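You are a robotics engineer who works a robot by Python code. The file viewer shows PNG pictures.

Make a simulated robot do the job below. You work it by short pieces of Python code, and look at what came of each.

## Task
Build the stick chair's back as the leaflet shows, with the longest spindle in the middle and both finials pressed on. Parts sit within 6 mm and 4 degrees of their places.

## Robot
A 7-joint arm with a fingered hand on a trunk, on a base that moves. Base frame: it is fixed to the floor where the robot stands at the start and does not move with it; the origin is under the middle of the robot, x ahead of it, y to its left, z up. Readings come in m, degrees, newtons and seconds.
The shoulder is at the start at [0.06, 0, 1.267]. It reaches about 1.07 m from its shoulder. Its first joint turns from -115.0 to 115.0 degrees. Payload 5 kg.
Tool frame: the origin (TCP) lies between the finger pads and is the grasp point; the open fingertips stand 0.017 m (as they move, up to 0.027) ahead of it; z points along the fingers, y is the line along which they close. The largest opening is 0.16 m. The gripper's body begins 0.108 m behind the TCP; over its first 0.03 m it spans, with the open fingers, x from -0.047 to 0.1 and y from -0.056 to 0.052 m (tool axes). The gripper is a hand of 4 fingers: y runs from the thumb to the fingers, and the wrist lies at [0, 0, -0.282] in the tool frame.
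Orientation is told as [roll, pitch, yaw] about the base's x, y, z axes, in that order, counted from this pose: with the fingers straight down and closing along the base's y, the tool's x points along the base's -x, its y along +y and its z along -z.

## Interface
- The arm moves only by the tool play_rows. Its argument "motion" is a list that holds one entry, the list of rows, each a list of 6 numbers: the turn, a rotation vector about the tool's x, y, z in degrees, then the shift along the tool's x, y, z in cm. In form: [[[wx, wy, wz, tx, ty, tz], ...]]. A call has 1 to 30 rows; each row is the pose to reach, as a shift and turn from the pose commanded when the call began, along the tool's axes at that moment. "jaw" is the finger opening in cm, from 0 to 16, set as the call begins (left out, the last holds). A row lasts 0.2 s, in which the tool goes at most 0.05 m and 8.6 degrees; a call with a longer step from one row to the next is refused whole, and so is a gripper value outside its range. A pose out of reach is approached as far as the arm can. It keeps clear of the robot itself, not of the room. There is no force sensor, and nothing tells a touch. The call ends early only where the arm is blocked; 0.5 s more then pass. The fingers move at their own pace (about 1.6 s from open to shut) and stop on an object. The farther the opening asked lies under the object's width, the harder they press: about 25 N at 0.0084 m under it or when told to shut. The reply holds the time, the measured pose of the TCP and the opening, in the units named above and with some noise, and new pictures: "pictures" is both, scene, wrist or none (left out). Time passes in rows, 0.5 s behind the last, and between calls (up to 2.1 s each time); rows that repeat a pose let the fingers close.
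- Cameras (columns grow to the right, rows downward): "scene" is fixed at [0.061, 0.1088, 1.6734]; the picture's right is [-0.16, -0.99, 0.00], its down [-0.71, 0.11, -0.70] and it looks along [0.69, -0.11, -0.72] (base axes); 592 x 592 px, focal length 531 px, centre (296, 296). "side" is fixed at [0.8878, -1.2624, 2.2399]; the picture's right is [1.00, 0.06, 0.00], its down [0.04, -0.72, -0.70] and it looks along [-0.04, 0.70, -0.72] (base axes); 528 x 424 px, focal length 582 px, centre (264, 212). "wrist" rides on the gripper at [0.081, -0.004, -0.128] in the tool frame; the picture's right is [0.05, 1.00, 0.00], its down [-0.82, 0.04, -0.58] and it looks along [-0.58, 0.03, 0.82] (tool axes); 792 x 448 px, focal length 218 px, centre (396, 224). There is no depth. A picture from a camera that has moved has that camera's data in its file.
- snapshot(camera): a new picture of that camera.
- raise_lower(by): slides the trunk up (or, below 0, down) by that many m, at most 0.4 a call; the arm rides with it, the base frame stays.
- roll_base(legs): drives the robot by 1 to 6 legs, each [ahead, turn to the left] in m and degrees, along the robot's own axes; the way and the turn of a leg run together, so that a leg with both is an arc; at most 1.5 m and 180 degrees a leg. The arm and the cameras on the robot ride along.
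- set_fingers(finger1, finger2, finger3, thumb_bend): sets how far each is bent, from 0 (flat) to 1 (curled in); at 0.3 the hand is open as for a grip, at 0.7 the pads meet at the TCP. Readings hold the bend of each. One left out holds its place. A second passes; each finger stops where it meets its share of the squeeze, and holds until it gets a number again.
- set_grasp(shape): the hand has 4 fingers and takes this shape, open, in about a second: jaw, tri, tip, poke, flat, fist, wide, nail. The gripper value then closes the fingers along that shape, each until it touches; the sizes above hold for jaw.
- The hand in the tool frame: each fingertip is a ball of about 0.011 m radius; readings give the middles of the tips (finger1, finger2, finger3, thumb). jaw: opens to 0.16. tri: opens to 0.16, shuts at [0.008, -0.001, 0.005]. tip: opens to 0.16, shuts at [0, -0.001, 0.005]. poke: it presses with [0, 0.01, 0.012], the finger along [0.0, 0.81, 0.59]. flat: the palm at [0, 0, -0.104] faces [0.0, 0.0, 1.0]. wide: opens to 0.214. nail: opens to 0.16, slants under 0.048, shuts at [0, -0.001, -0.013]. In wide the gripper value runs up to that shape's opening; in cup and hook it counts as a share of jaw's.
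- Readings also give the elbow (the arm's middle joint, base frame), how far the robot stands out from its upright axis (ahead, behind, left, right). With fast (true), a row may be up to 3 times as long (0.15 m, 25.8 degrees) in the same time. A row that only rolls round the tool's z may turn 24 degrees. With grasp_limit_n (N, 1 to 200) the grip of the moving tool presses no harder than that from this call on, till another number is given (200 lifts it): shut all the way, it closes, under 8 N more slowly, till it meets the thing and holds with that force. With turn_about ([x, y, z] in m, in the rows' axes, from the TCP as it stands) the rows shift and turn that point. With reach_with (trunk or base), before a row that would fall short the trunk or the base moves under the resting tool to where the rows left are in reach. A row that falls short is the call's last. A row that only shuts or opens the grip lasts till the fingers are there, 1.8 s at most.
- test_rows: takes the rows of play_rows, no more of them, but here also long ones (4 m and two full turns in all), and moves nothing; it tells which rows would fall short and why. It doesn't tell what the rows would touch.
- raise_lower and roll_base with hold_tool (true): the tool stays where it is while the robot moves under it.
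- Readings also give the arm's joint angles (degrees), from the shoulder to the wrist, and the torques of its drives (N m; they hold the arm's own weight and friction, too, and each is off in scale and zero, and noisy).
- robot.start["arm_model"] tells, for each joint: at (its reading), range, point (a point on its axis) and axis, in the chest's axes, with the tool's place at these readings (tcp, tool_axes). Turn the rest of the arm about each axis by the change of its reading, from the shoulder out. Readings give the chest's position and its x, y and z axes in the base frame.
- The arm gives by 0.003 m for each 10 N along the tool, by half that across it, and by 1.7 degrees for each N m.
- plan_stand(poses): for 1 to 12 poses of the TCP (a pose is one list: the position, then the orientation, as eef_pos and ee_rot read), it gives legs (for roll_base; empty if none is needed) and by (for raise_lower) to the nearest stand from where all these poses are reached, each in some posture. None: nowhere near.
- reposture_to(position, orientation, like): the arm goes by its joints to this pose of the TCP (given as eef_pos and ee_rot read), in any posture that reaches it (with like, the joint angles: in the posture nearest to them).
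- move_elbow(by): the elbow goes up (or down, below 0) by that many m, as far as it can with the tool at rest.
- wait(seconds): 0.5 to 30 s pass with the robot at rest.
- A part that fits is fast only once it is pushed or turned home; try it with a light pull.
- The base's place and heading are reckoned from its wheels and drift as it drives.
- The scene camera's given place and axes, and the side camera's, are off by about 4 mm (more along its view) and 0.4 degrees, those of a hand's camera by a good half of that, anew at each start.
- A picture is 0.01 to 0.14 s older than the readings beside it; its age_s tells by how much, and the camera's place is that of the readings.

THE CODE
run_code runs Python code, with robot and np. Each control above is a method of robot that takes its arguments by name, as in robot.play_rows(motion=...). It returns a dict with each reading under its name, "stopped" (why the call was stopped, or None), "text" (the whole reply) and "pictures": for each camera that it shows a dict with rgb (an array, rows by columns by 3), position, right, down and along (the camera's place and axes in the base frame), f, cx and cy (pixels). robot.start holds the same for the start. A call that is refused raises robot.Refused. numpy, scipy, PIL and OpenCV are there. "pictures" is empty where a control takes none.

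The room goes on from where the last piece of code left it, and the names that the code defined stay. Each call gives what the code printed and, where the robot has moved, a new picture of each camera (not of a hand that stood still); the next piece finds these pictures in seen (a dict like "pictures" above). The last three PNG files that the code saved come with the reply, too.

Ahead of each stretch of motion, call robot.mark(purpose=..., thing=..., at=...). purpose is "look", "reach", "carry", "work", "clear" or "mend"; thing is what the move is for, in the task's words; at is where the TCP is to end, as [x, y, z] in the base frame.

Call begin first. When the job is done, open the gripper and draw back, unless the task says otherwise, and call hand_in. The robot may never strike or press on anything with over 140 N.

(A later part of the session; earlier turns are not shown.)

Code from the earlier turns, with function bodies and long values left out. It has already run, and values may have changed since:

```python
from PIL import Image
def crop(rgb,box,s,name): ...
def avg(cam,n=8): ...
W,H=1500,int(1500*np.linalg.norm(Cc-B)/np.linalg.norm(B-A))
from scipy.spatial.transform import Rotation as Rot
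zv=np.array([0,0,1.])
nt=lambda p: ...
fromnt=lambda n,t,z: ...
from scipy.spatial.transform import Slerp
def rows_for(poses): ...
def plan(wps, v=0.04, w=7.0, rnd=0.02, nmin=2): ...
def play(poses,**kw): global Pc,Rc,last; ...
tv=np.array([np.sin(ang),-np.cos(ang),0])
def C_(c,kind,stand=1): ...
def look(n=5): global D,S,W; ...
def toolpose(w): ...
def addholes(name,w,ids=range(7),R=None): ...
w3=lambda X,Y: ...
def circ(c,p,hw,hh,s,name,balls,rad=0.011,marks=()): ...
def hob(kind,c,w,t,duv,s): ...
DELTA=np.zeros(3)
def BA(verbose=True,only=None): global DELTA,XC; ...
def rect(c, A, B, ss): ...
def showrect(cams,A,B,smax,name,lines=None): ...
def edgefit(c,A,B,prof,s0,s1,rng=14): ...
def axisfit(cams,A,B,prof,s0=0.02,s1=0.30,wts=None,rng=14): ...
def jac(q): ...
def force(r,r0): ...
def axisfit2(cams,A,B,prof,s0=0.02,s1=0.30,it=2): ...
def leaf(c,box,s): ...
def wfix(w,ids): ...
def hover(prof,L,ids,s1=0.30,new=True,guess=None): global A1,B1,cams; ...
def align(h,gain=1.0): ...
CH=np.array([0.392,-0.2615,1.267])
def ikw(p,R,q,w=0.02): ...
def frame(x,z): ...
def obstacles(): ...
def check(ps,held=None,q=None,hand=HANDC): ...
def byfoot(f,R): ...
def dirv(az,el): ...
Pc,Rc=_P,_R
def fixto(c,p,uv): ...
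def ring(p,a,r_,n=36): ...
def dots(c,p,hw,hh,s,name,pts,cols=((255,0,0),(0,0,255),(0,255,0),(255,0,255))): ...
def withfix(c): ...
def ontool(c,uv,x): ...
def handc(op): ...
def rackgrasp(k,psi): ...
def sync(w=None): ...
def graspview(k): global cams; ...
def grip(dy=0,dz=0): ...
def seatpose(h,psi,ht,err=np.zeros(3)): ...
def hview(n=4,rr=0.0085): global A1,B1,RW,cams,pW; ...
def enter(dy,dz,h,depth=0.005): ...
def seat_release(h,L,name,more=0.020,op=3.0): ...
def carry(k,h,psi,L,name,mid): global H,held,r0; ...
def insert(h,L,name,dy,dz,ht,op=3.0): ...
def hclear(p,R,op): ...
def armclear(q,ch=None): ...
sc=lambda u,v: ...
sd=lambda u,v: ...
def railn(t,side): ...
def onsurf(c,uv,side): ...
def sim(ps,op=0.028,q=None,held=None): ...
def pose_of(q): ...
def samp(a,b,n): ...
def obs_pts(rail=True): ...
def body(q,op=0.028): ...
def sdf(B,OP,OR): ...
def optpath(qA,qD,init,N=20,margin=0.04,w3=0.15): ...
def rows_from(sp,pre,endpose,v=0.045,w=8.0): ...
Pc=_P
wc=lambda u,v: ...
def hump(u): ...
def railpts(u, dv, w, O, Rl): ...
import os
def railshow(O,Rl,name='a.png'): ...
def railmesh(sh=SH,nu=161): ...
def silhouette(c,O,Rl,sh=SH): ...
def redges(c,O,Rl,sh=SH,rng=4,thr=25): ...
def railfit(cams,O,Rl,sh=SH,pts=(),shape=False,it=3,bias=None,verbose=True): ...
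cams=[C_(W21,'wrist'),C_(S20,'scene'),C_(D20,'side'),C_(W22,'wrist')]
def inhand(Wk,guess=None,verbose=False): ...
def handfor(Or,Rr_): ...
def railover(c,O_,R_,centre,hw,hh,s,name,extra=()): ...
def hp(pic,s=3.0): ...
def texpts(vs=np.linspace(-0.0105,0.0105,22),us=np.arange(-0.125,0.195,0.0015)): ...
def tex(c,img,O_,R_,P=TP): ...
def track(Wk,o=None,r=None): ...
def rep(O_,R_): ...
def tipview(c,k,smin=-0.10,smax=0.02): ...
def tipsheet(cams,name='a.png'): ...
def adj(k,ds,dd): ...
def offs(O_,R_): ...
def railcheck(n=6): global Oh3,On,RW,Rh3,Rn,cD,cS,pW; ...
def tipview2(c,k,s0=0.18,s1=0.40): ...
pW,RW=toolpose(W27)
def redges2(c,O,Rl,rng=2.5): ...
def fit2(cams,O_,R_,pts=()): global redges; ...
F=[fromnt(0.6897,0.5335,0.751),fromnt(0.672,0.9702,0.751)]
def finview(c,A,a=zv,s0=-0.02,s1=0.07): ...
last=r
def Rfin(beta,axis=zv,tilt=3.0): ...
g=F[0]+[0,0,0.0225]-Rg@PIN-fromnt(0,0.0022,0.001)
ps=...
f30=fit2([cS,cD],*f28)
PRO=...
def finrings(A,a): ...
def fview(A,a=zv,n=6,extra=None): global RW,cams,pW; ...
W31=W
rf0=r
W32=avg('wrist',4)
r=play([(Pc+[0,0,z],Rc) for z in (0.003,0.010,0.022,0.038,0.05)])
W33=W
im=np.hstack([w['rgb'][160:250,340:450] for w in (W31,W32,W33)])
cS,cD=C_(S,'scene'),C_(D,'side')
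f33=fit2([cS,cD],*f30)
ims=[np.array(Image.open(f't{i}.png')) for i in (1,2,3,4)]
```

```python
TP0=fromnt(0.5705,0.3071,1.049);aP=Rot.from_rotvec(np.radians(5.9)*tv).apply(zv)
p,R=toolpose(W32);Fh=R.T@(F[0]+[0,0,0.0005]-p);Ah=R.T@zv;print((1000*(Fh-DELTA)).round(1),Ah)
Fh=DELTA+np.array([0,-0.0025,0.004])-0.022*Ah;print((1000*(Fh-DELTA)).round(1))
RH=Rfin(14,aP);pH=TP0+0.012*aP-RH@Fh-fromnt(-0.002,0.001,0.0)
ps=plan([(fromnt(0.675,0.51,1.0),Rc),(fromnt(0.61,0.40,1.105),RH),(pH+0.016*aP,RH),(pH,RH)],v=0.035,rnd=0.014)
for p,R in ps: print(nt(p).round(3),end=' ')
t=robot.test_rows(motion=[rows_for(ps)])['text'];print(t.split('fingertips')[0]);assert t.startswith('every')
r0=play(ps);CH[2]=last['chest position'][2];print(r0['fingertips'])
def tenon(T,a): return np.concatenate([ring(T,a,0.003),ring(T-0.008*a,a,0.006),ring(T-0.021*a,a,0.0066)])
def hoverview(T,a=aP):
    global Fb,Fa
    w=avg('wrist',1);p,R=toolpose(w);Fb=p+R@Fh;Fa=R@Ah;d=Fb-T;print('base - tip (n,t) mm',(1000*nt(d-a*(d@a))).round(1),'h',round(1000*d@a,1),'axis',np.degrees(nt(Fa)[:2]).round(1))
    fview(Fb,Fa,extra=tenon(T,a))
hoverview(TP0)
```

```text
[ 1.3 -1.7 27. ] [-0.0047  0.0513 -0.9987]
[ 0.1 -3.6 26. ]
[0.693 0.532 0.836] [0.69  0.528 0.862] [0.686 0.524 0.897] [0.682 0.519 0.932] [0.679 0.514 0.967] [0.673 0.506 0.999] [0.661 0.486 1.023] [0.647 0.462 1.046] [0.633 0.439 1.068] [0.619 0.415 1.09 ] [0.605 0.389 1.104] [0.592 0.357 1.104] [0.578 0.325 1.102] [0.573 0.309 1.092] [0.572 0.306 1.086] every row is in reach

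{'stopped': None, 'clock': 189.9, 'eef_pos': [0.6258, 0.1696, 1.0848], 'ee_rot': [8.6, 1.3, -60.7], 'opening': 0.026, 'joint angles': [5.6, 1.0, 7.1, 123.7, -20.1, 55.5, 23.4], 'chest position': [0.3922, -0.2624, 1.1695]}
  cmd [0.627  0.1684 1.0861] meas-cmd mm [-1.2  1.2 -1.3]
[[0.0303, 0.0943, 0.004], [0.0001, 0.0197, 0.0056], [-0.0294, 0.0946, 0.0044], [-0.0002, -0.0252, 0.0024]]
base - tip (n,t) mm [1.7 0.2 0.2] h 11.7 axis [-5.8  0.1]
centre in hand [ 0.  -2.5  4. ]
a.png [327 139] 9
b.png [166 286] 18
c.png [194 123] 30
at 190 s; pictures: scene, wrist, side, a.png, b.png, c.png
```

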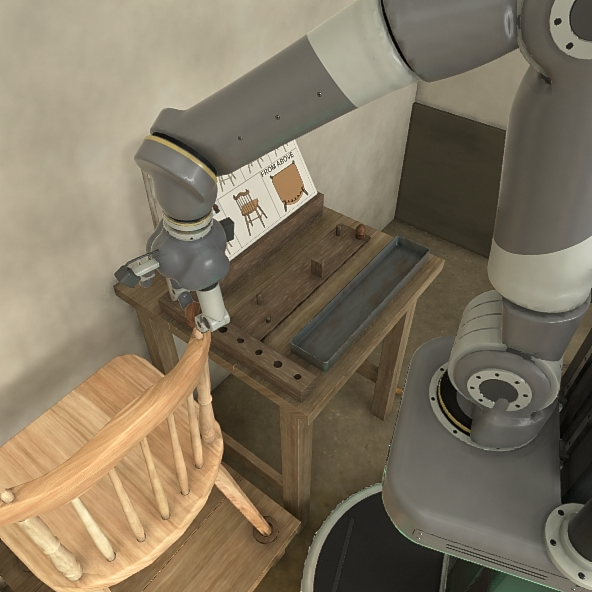

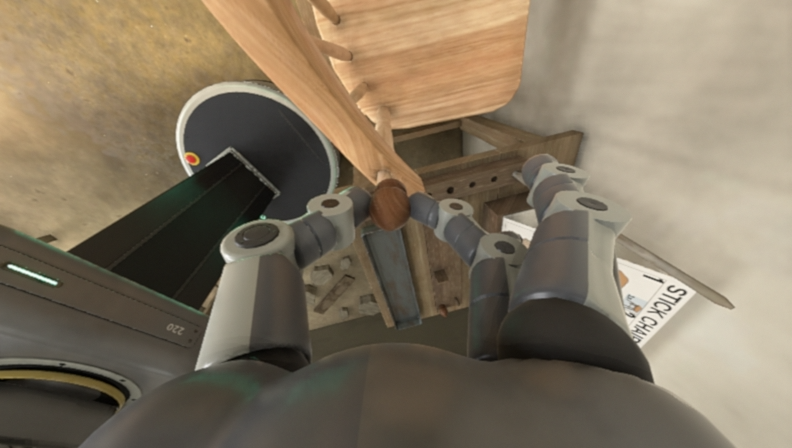

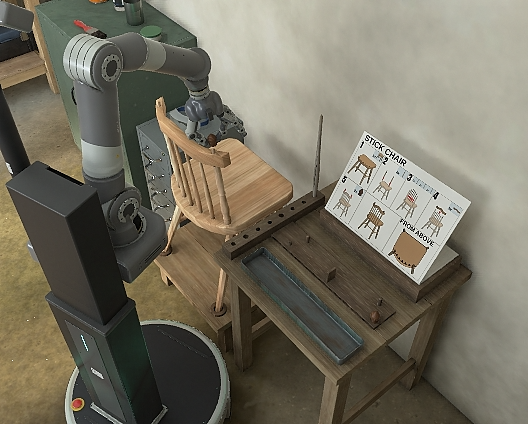

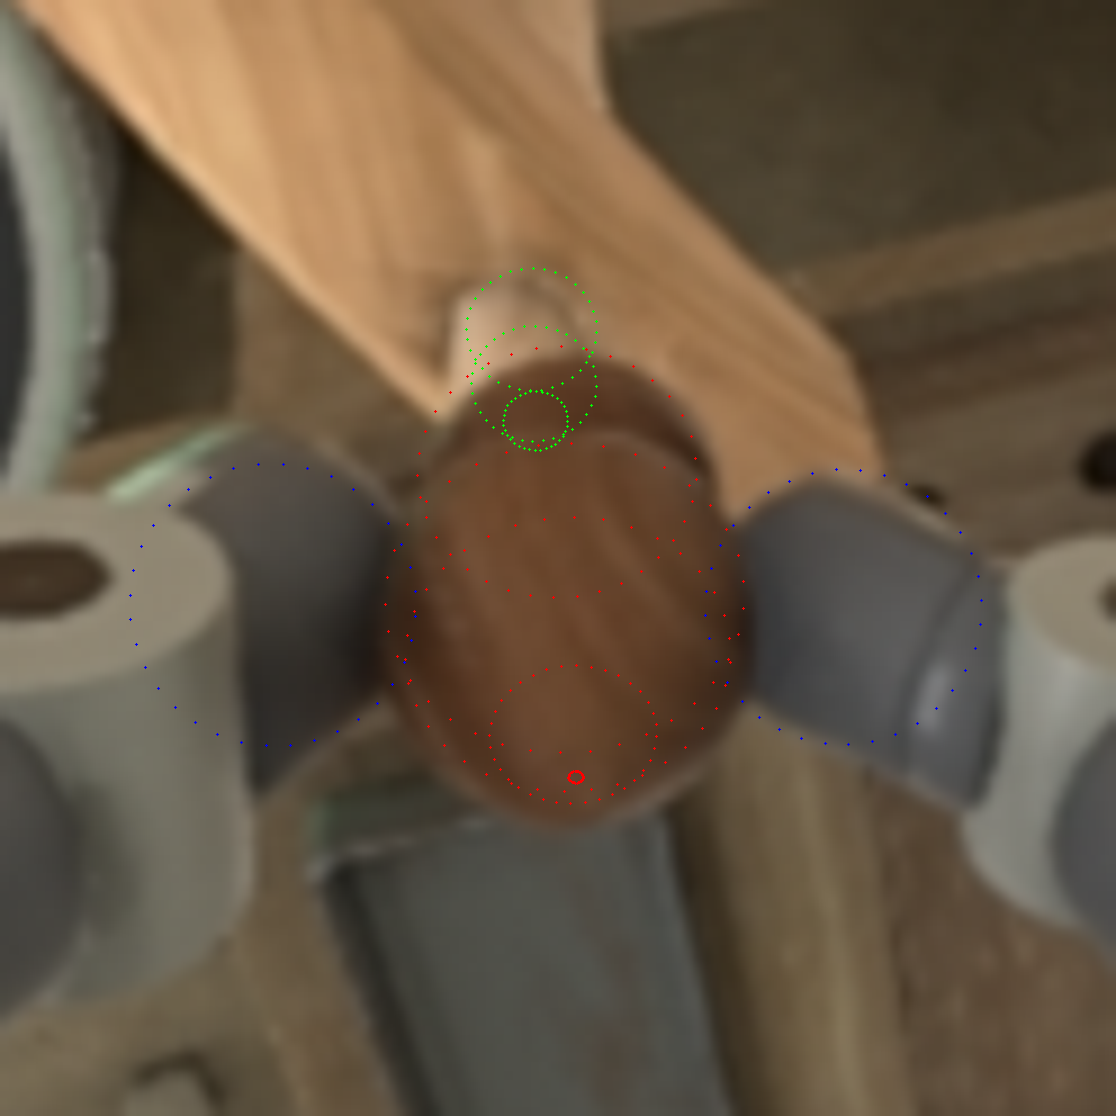

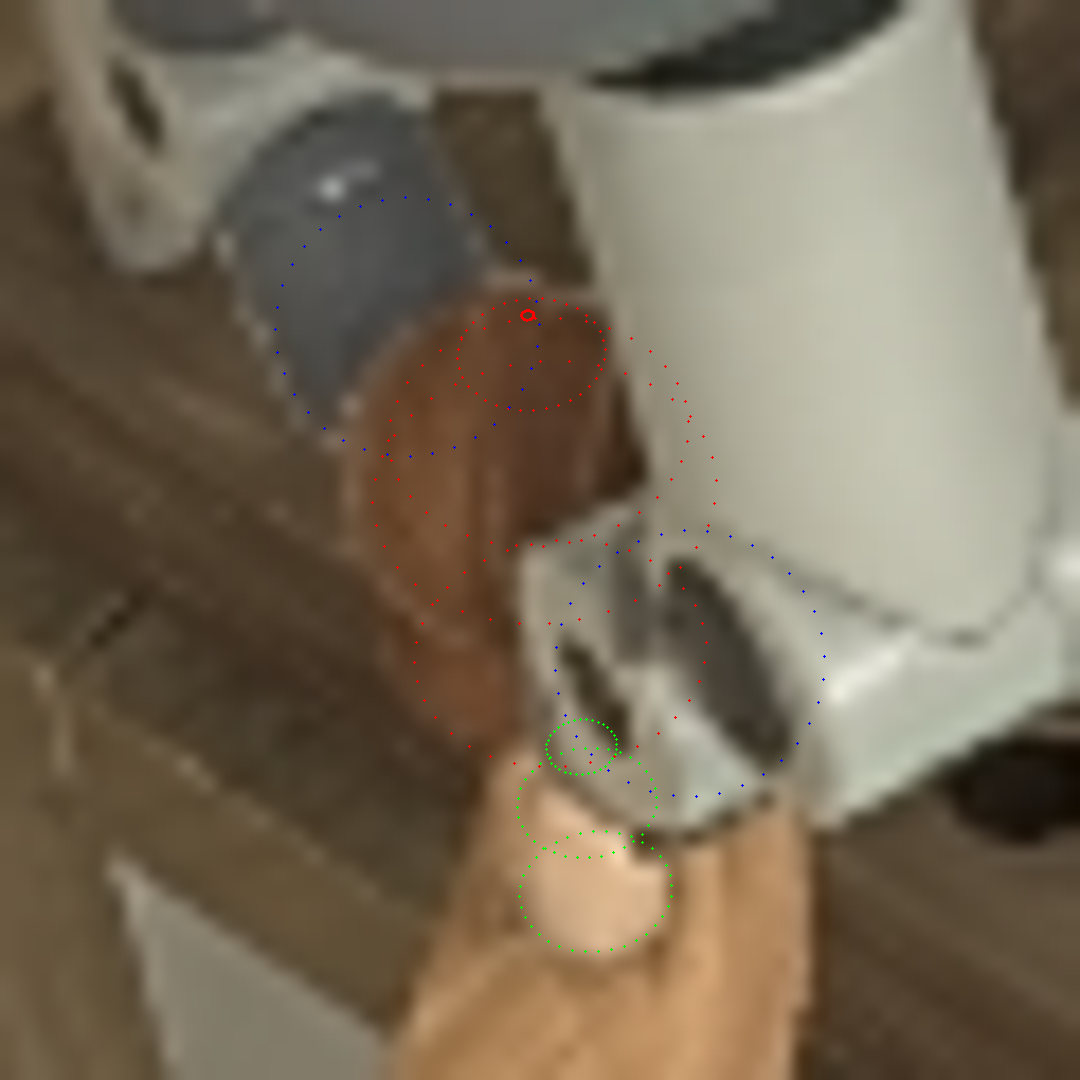

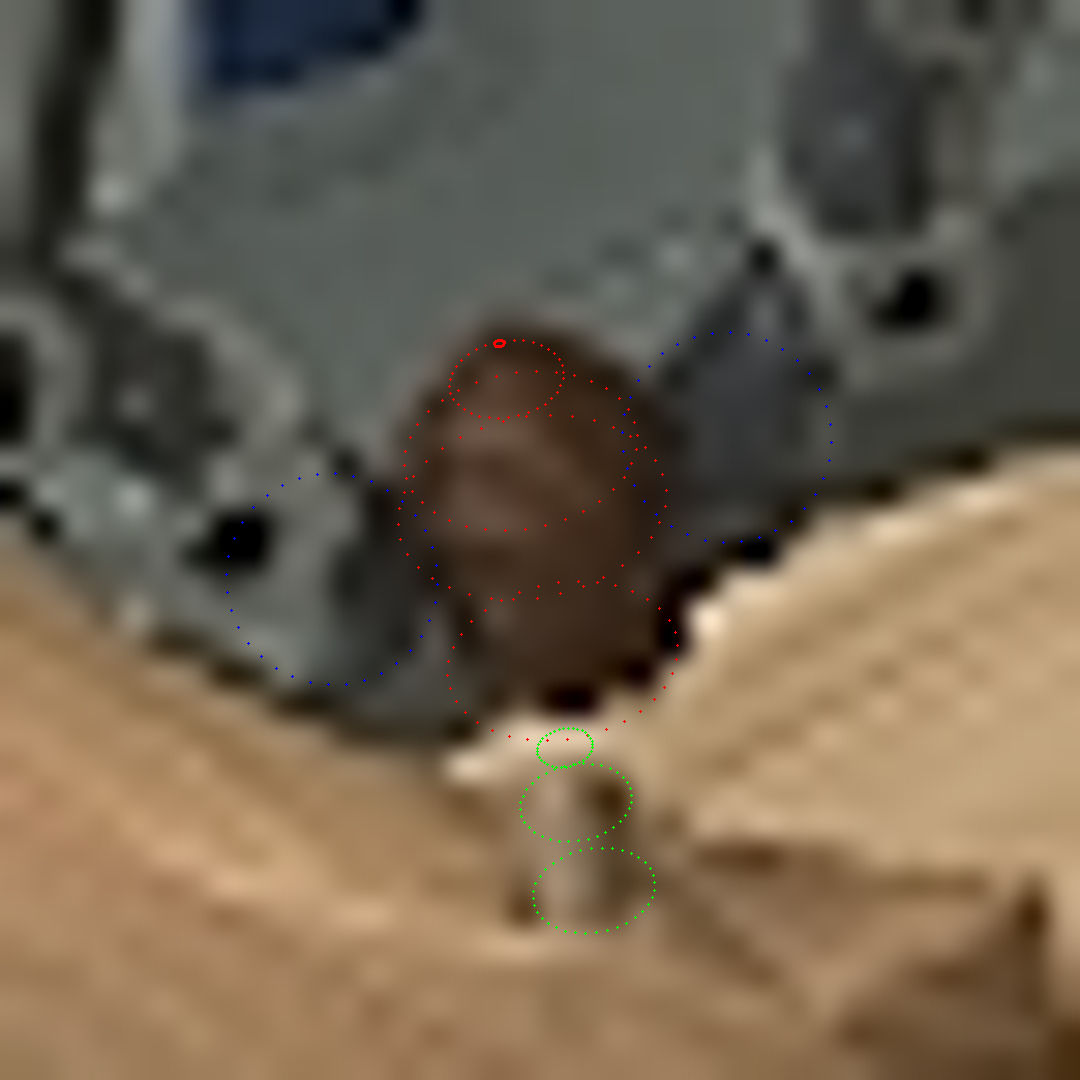

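```python
Ah=np.array([0,-0.005,-1.0]);Ah/=np.linalg.norm(Ah);Fh=Fh+np.array([0.0003,0.0018,-0.001])
R1=Rfin(14,aP,tilt=-0.3);base=Pc+Rc@Fh
P1=base-0.0042*Rc[:,1]-0.0012*Rc[:,0]-R1@Fh
half=Slerp([0,1],Rot.from_matrix([Rc,R1]))(0.6).as_matrix()
r=play([(Pc+0.6*(P1-Pc)-0.002*aP,half)]+[(P1-z*aP,R1) for z in (0.005,0.009,0.013,0.017,0.020,0.023)]);print(force(r,r0),r['fingertips'])
hoverview(TP0)
```

```text
{'stopped': None, 'clock': 191.6, 'eef_pos': [0.6264, 0.1681, 1.0635], 'ee_rot': [5.5, 1.3, -60.8], 'opening': 0.0259, 'joint angles': [6.2, 4.2, 6.5, 123.5, -17.9, 54.8, 21.3], 'chest position': [0.3922, -0.2626, 1.1695]}
  cmd [0.6269 0.1676 1.0625] meas-cmd mm [-0.5  0.5  1. ]
(array([ 2.4, -1.1, -2.9]), array([ 0.1, -0.2,  0.1,  0.3,  0.1, -0.5,  0.1])) [[0.0303, 0.0943, 0.004], [0.0001, 0.0197, 0.0056], [-0.0294, 0.0946, 0.0044], [-0.0002, -0.0252, 0.0024]]
base - tip (n,t) mm [-0.5  0.2 -0.1] h -9.8 axis [-6.  -0.2]
centre in hand [ 0.4 -1.9  3. ]
a.png [328 139] 9
b.png [168 295] 18
c.png [194 128] 30
at 192 s; pictures: scene, wrist, side, a.png, b.png, c.png
```

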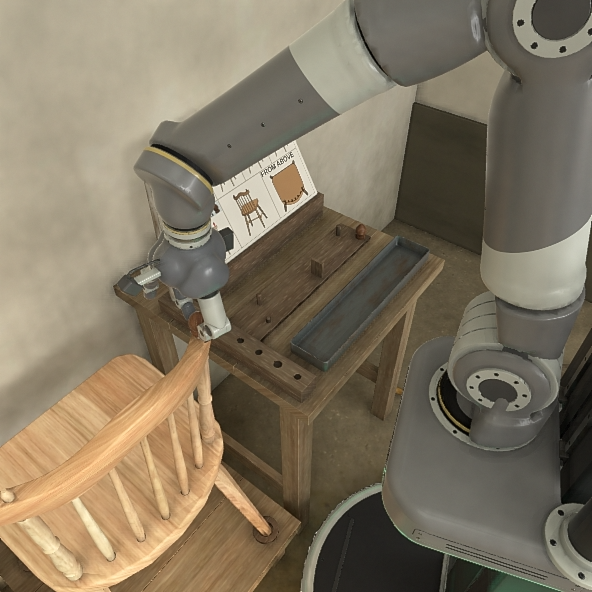

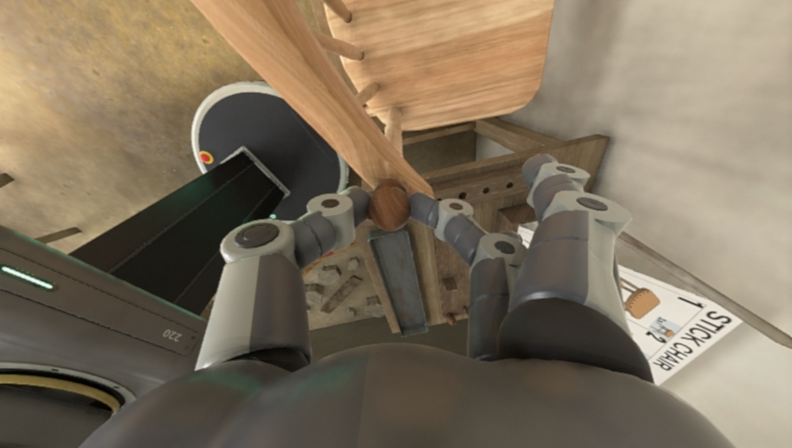

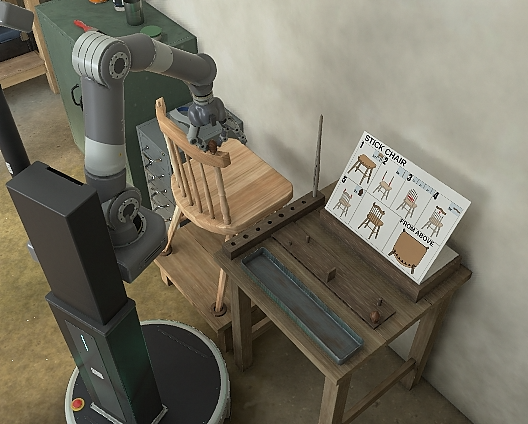

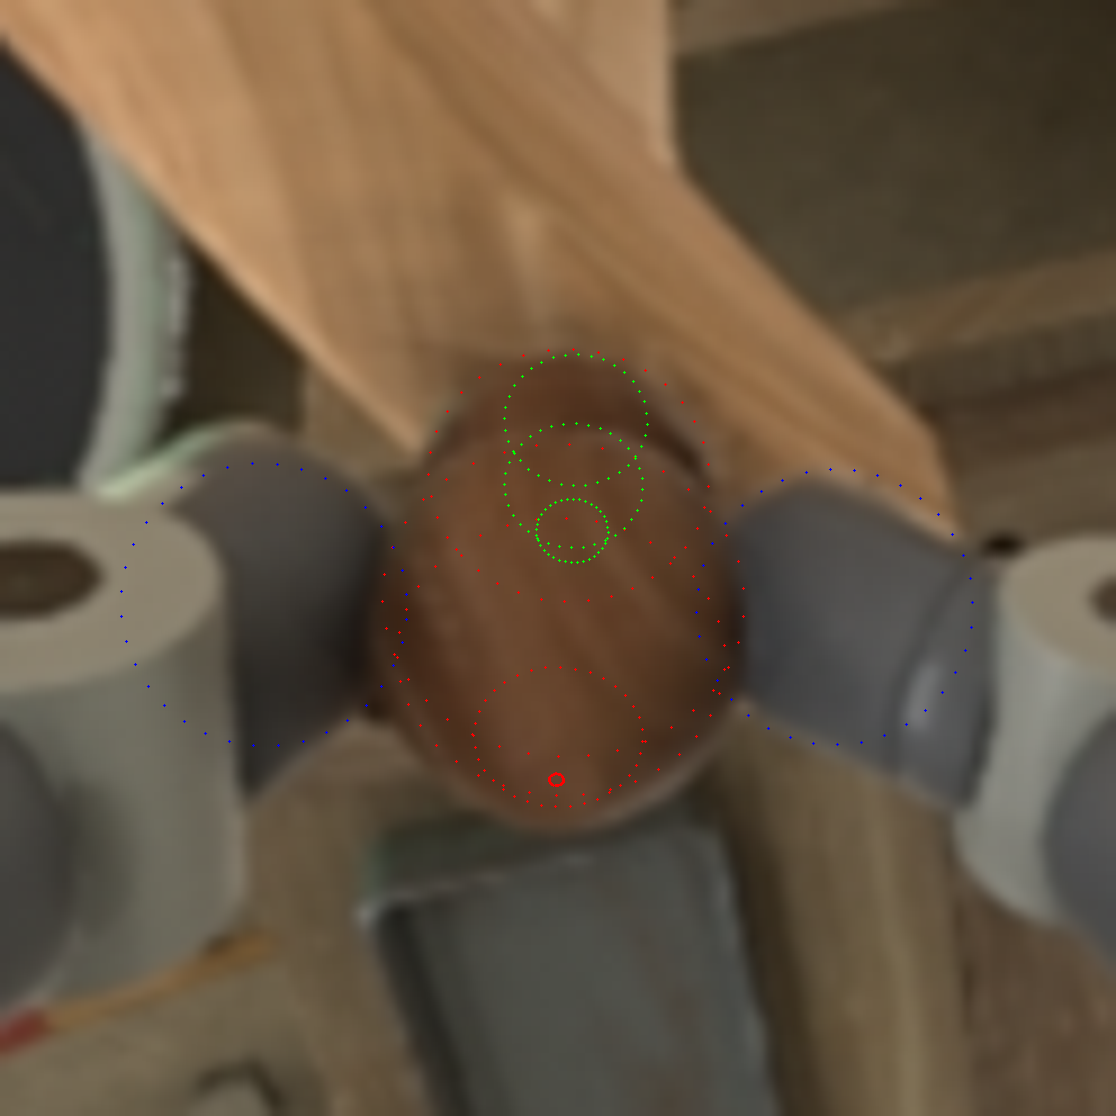

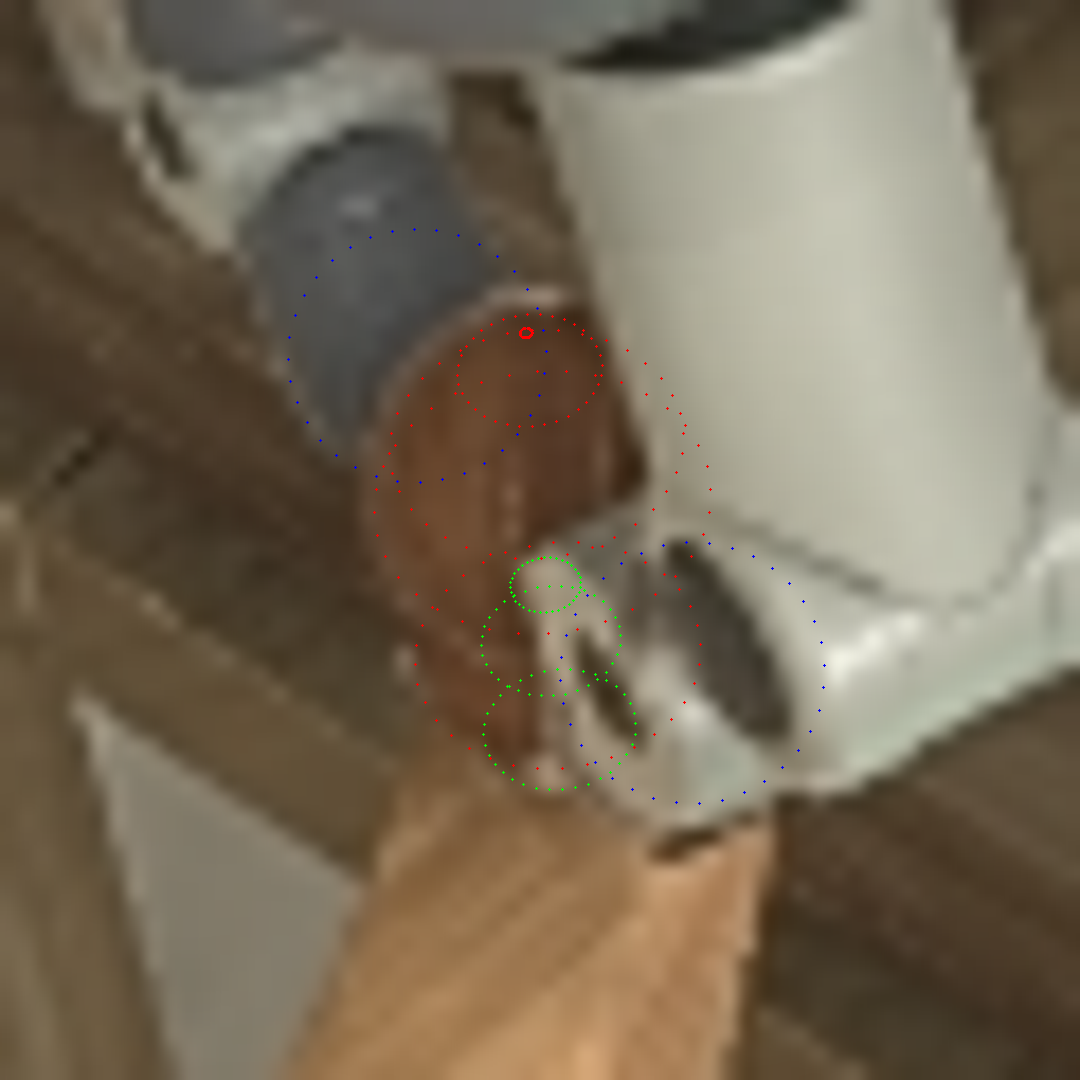

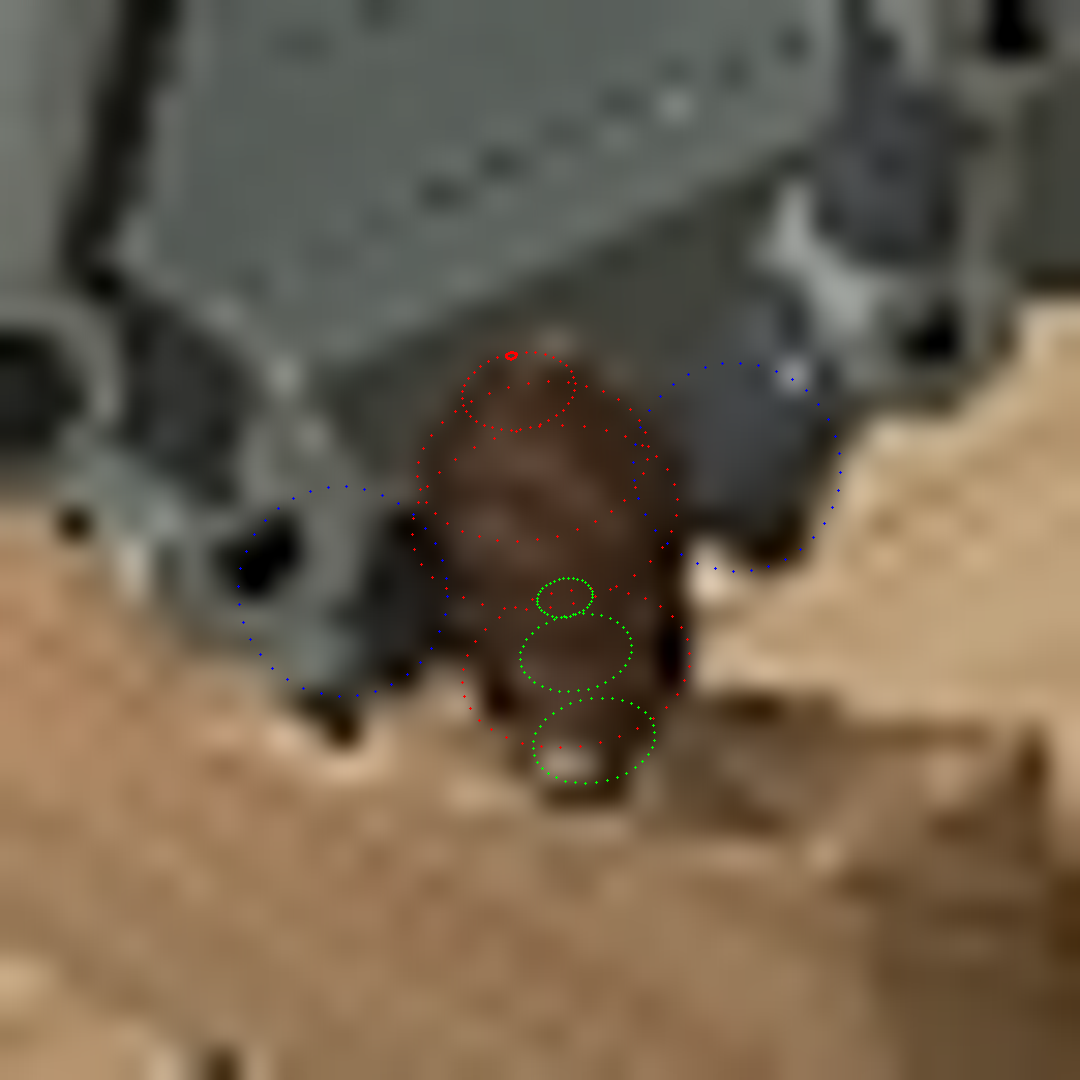

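```python
robot.mark(purpose='work',thing='finial',at=list(Pc-0.012*aP))
r1=last;P1=Pc.copy()
r=play([(P1-z*aP,Rc) for z in (0.003,0.006,0.009,0.012,0.014,0.016)]);print(force(r,r1),r['fingertips'])
hoverview(TP0)
```

```text
{'stopped': None, 'clock': 193.0, 'eef_pos': [0.6277, 0.1689, 1.0511], 'ee_rot': [5.9, 1.4, -60.8], 'opening': 0.0259, 'joint angles': [6.1, 5.5, 6.4, 124.0, -17.6, 52.5, 22.2], 'chest position': [0.3918, -0.2631, 1.1697]}
  cmd [0.6281 0.1687 1.0466] meas-cmd mm [-0.4  0.2  4.5]
(array([-0.8,  1.4, 10.1]), array([-0.3, -0. , -0.1,  0. , -0.4, -0. , -0.1])) [[0.0303, 0.0943, 0.004], [0.0001, 0.0197, 0.0056], [-0.0294, 0.0946, 0.0044], [-0.0002, -0.0252, 0.0024]]
base - tip (n,t) mm [-0.   0.1 -0. ] h -22.5 axis [-6.2 -0. ]
centre in hand [ 0.4 -1.9  3. ]
a.png [328 139] 9
b.png [168 300] 18
c.png [195 131] 30
at 193 s; pictures: scene, wrist, side, a.png, b.png, c.png
```

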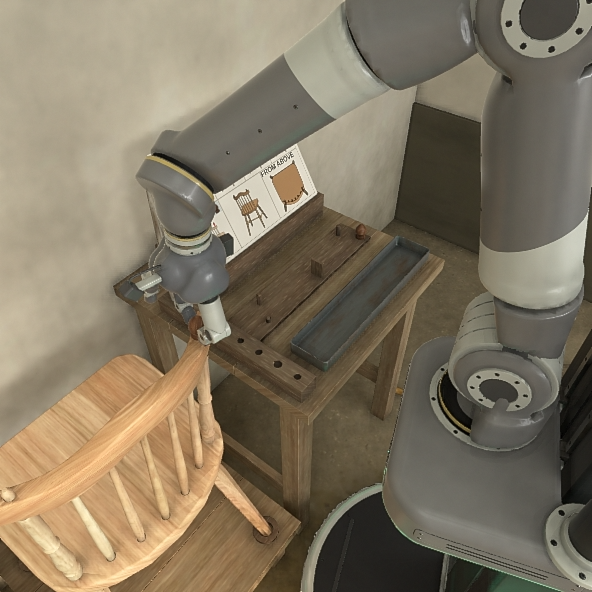

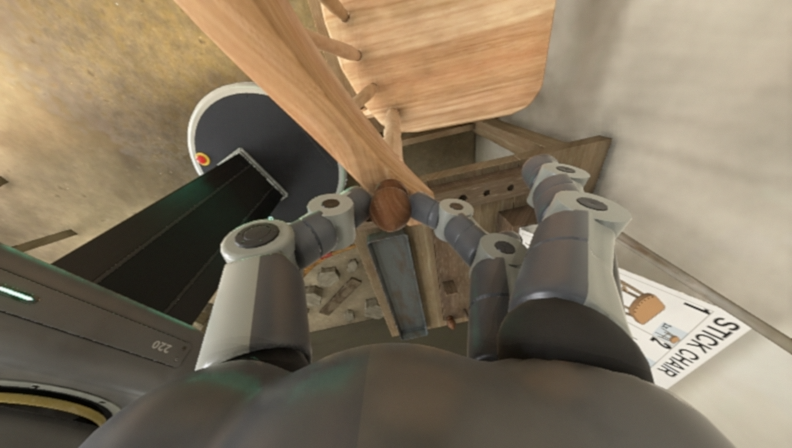

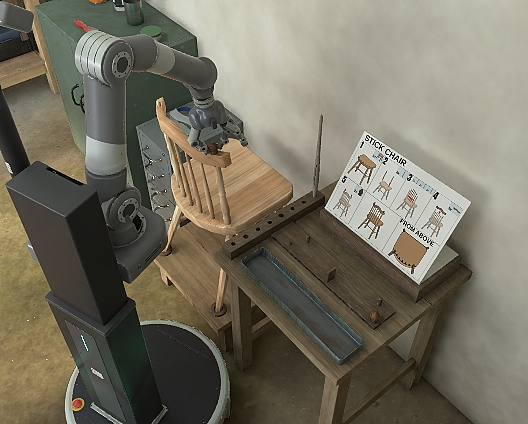

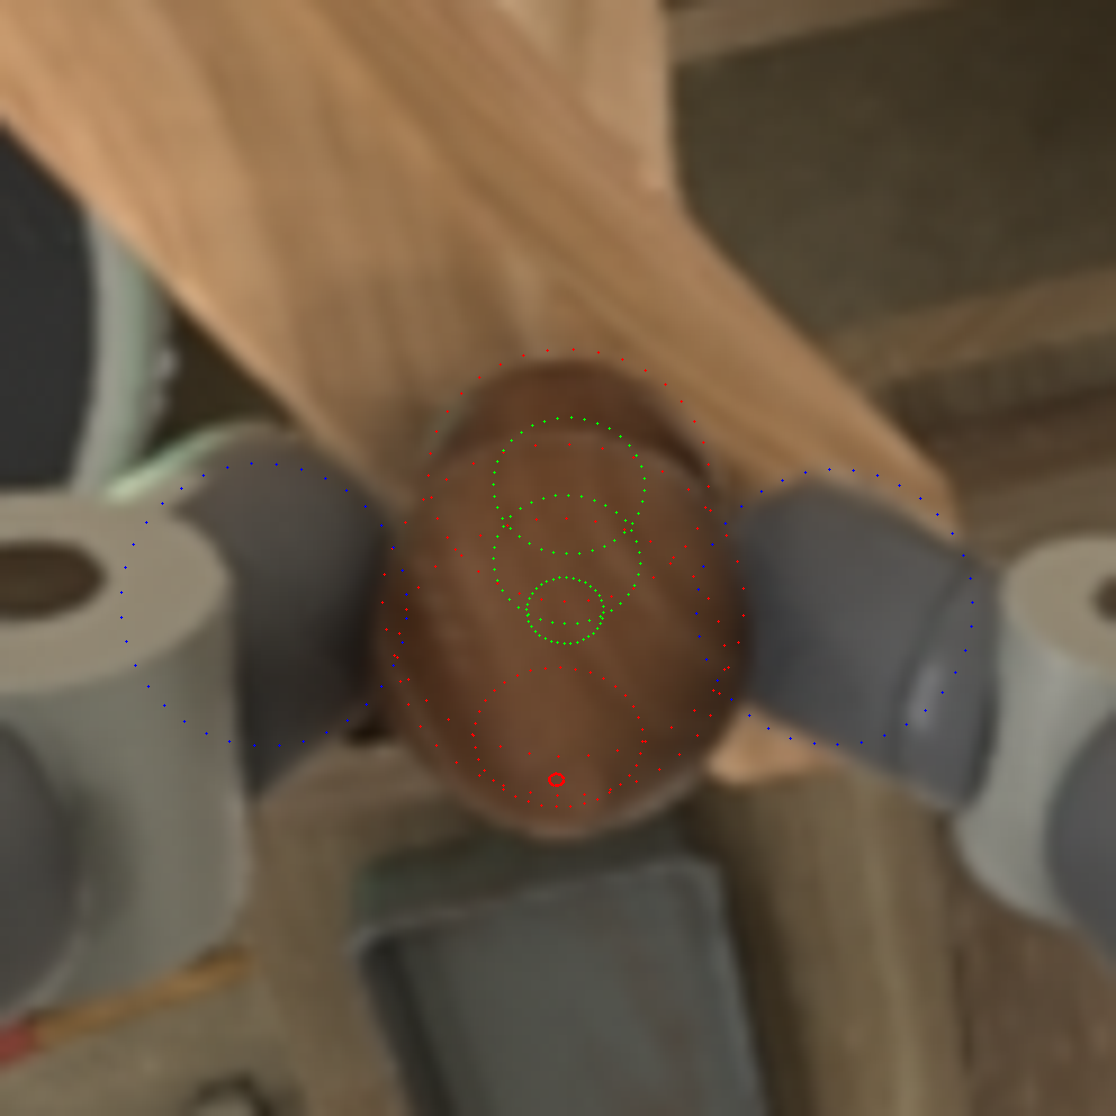

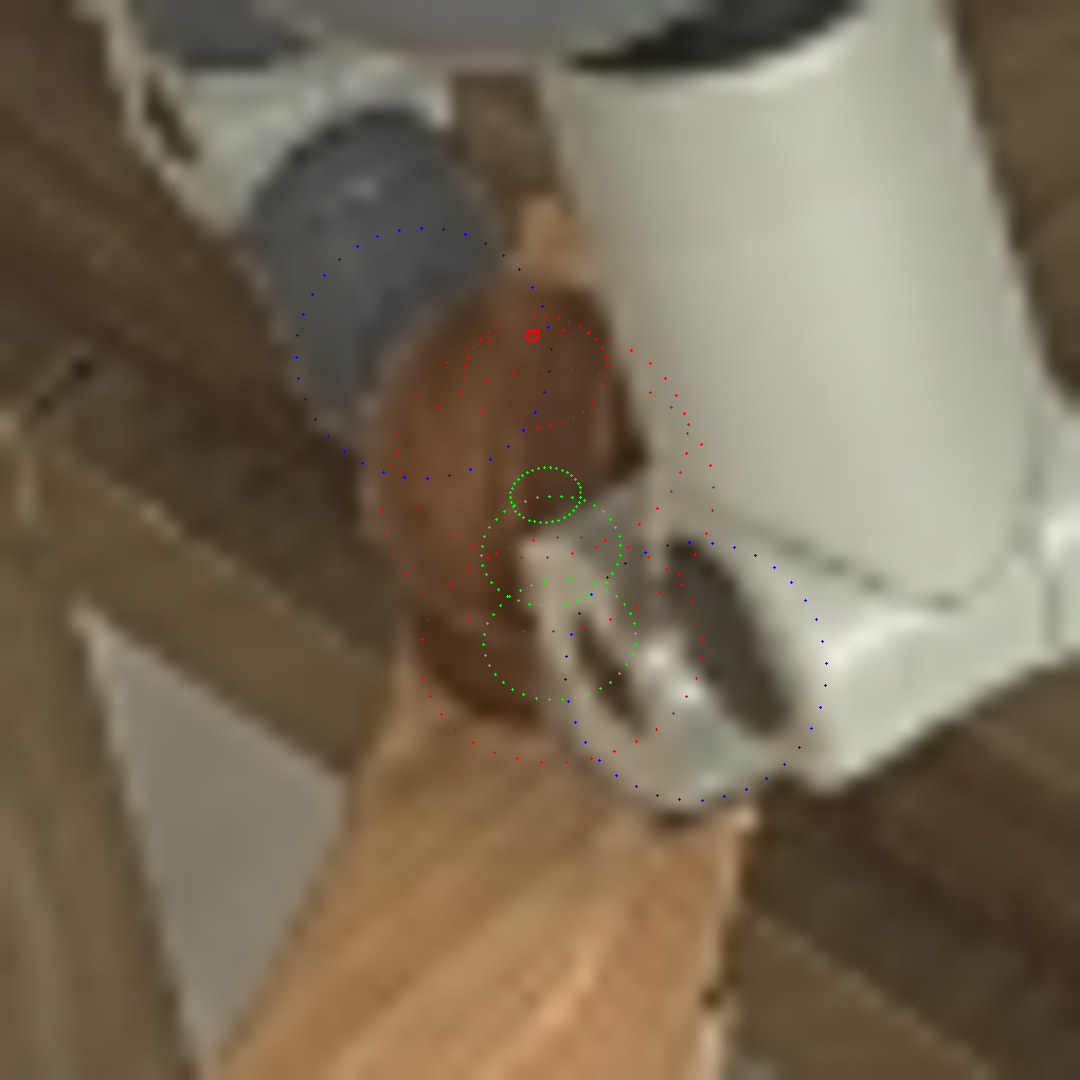

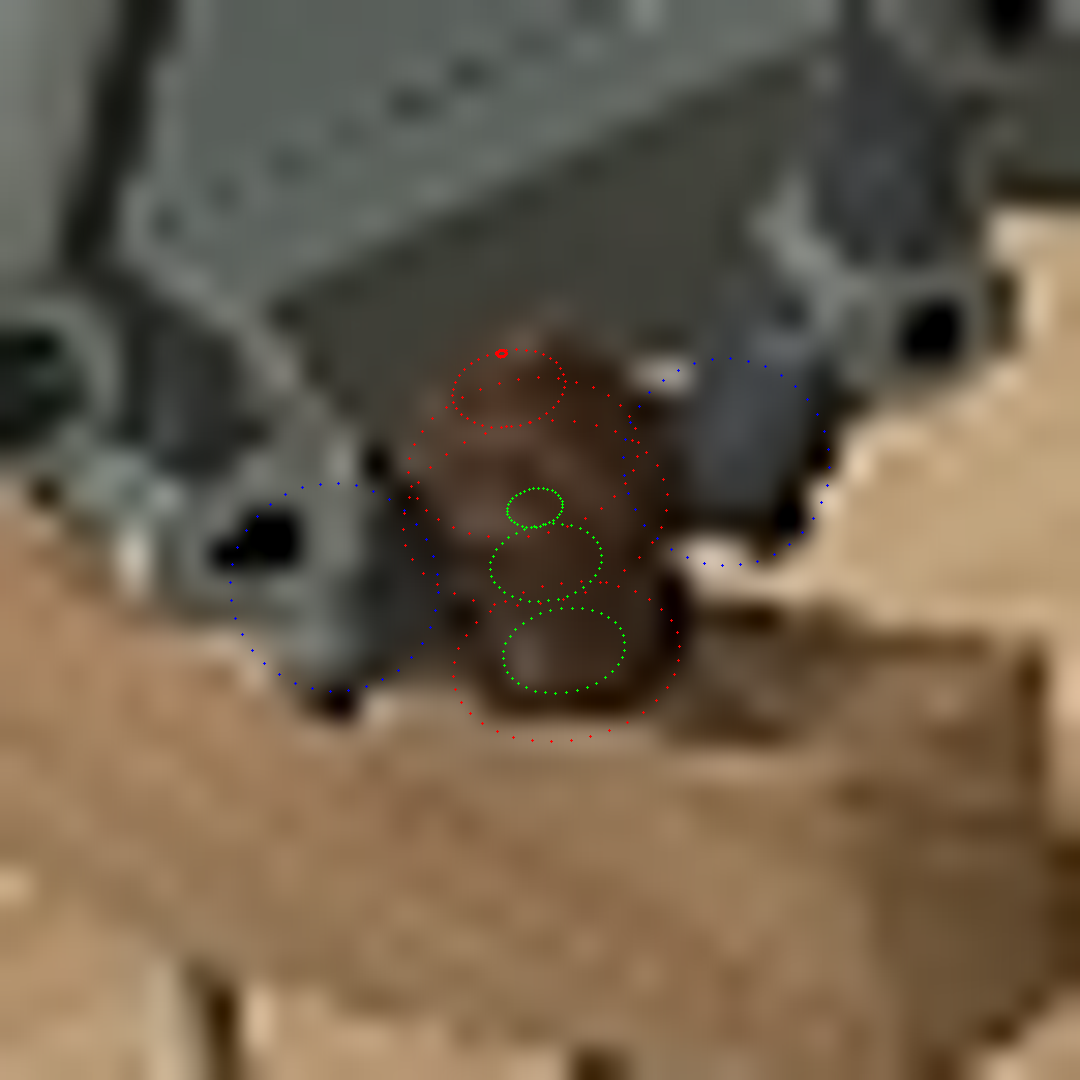

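```python
Sa,Da,Wa=S,D,W
r=play([(Pc-z*aP,Rc) for z in (0.002,0.004,0.0055)]);print(force(r,r1),r['fingertips'])
look(6)
def pair(L,boxes,name,s=12):
    rows=[]
    for key,box,sc_ in boxes:
        rows.append(np.hstack([np.array(Image.fromarray(x[key]['rgb']).crop(box).resize((500,500),Image.BICUBIC)) for x in L]))
    Image.fromarray(np.vstack(rows)).save(name)
BX0=[(0,(345,160,435,250),0),(1,(178,305,222,349),0),(2,(198,132,230,164),0)]
Sb,Db,Wb2=S,D,W
pair([(Wa,Sa,Da),(W,S,D)],BX0,'a.png')
```

```text
{'stopped': None, 'clock': 194.1, 'eef_pos': [0.6277, 0.1696, 1.0491], 'ee_rot': [5.8, 1.5, -60.8], 'opening': 0.0264, 'joint angles': [6.1, 5.8, 6.4, 124.3, -17.3, 51.7, 22.2], 'chest position': [0.3914, -0.2632, 1.1695]}
  cmd [0.6285 0.1691 1.0411] meas-cmd mm [-0.8  0.5  8. ]
(array([-0.6, -0.1, 14.9]), array([ 0.1,  0. ,  0.1, -0. , -0.1,  0.1, -0.1])) [[0.0303, 0.0943, 0.004], [0.0002, 0.0191, 0.0046], [-0.0294, 0.0946, 0.0044], [-0.0002, -0.0252, 0.0024]]
at 194 s; pictures: scene, wrist, side, a.png
```

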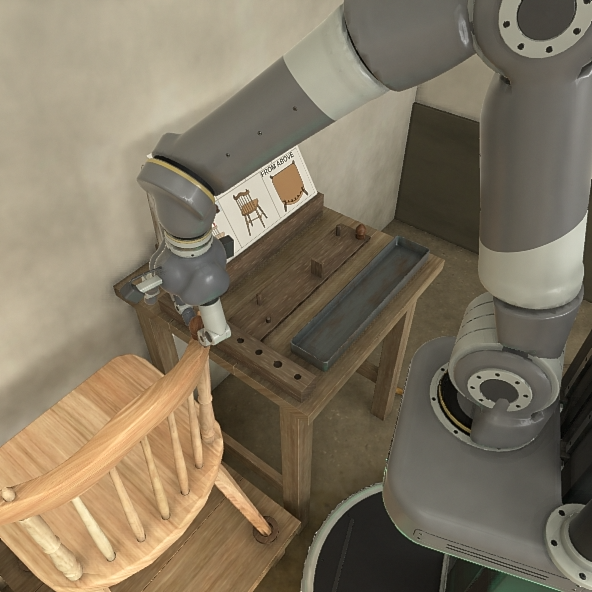

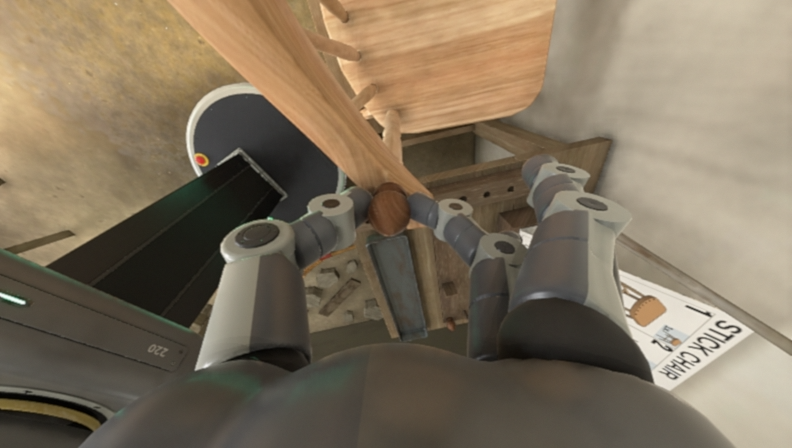

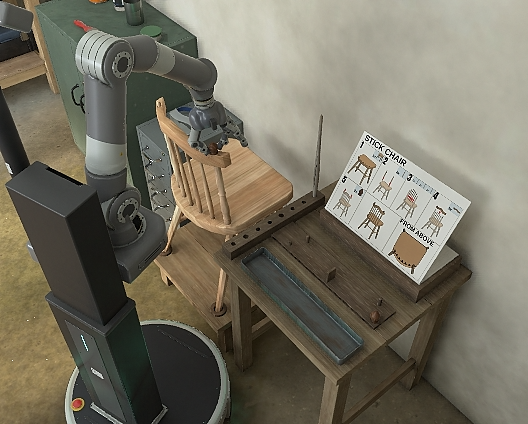

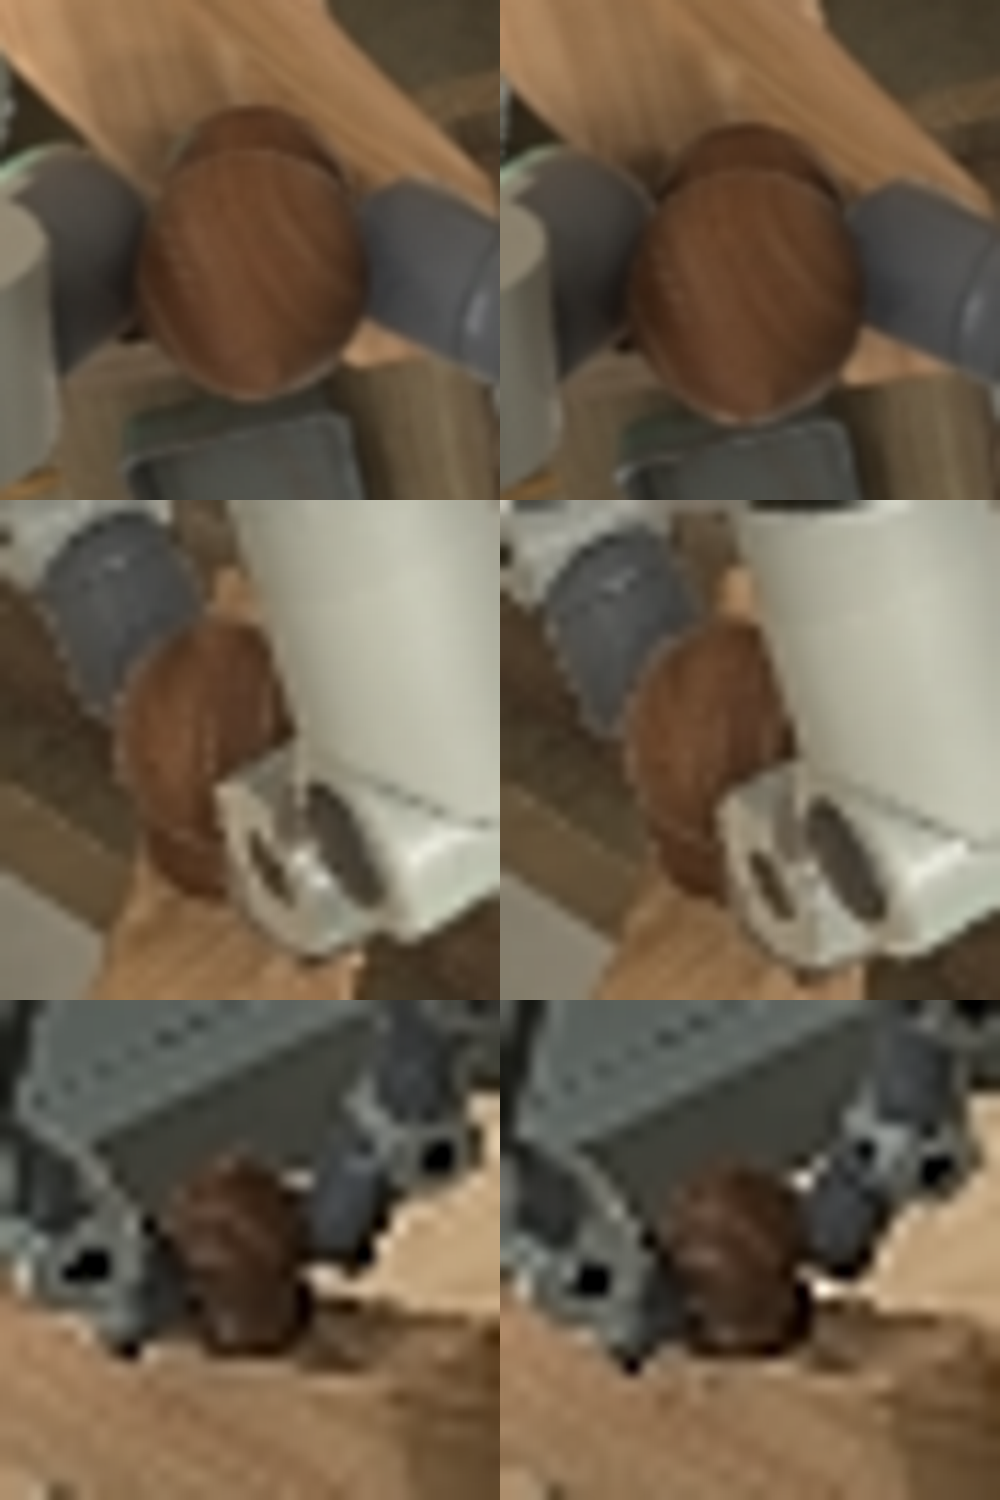

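```python
P1=Pc.copy()
r=play([(P1+z*aP,Rc) for z in (0.004,0.008,0.011,0.013)]);print(force(r,r1),r['fingertips'])
look(6);Sc,Dc,Wc=S,D,W
pair([(Wb2,Sb,Db),(W,S,D)],BX0,'a.png')
cS,cD=C_(S,'scene'),C_(D,'side');fit2([cS,cD],*f33);fit2([C_(Sb,'scene'),C_(Db,'side')],*f33)
```

```text
{'stopped': None, 'clock': 195.4, 'eef_pos': [0.6257, 0.1683, 1.0535], 'ee_rot': [5.7, 1.4, -60.7], 'opening': 0.0246, 'joint angles': [6.0, 5.1, 6.4, 124.1, -17.5, 52.8, 22.0], 'chest position': [0.3915, -0.2612, 1.1694]}
  cmd [0.6275 0.1682 1.0541] meas-cmd mm [-1.8  0.1 -0.6]
(array([ 1.3, -0.5, -6. ]), array([-0.1,  0.1, -0. , -0.1, -0.2,  0.2, -0. ])) [[0.03, 0.0937, 0.0051], [0.0002, 0.0191, 0.0046], [-0.0303, 0.0942, 0.0048], [-0.0002, -0.0252, 0.0024]]
 n 124 med 0.09 mad 0.23
 n 114 med 0.05 mad 0.10
 O [0.5719 0.142  1.0303] yaw -0.00 slope 0.48 lean 6.72 []
 n 122 med 0.09 mad 0.23
 n 115 med 0.02 mad 0.09
 O [0.5723 0.1424 1.0292] yaw 0.15 slope 0.02 lean 6.71 []
at 195 s; pictures: scene, wrist, side, a.png
```

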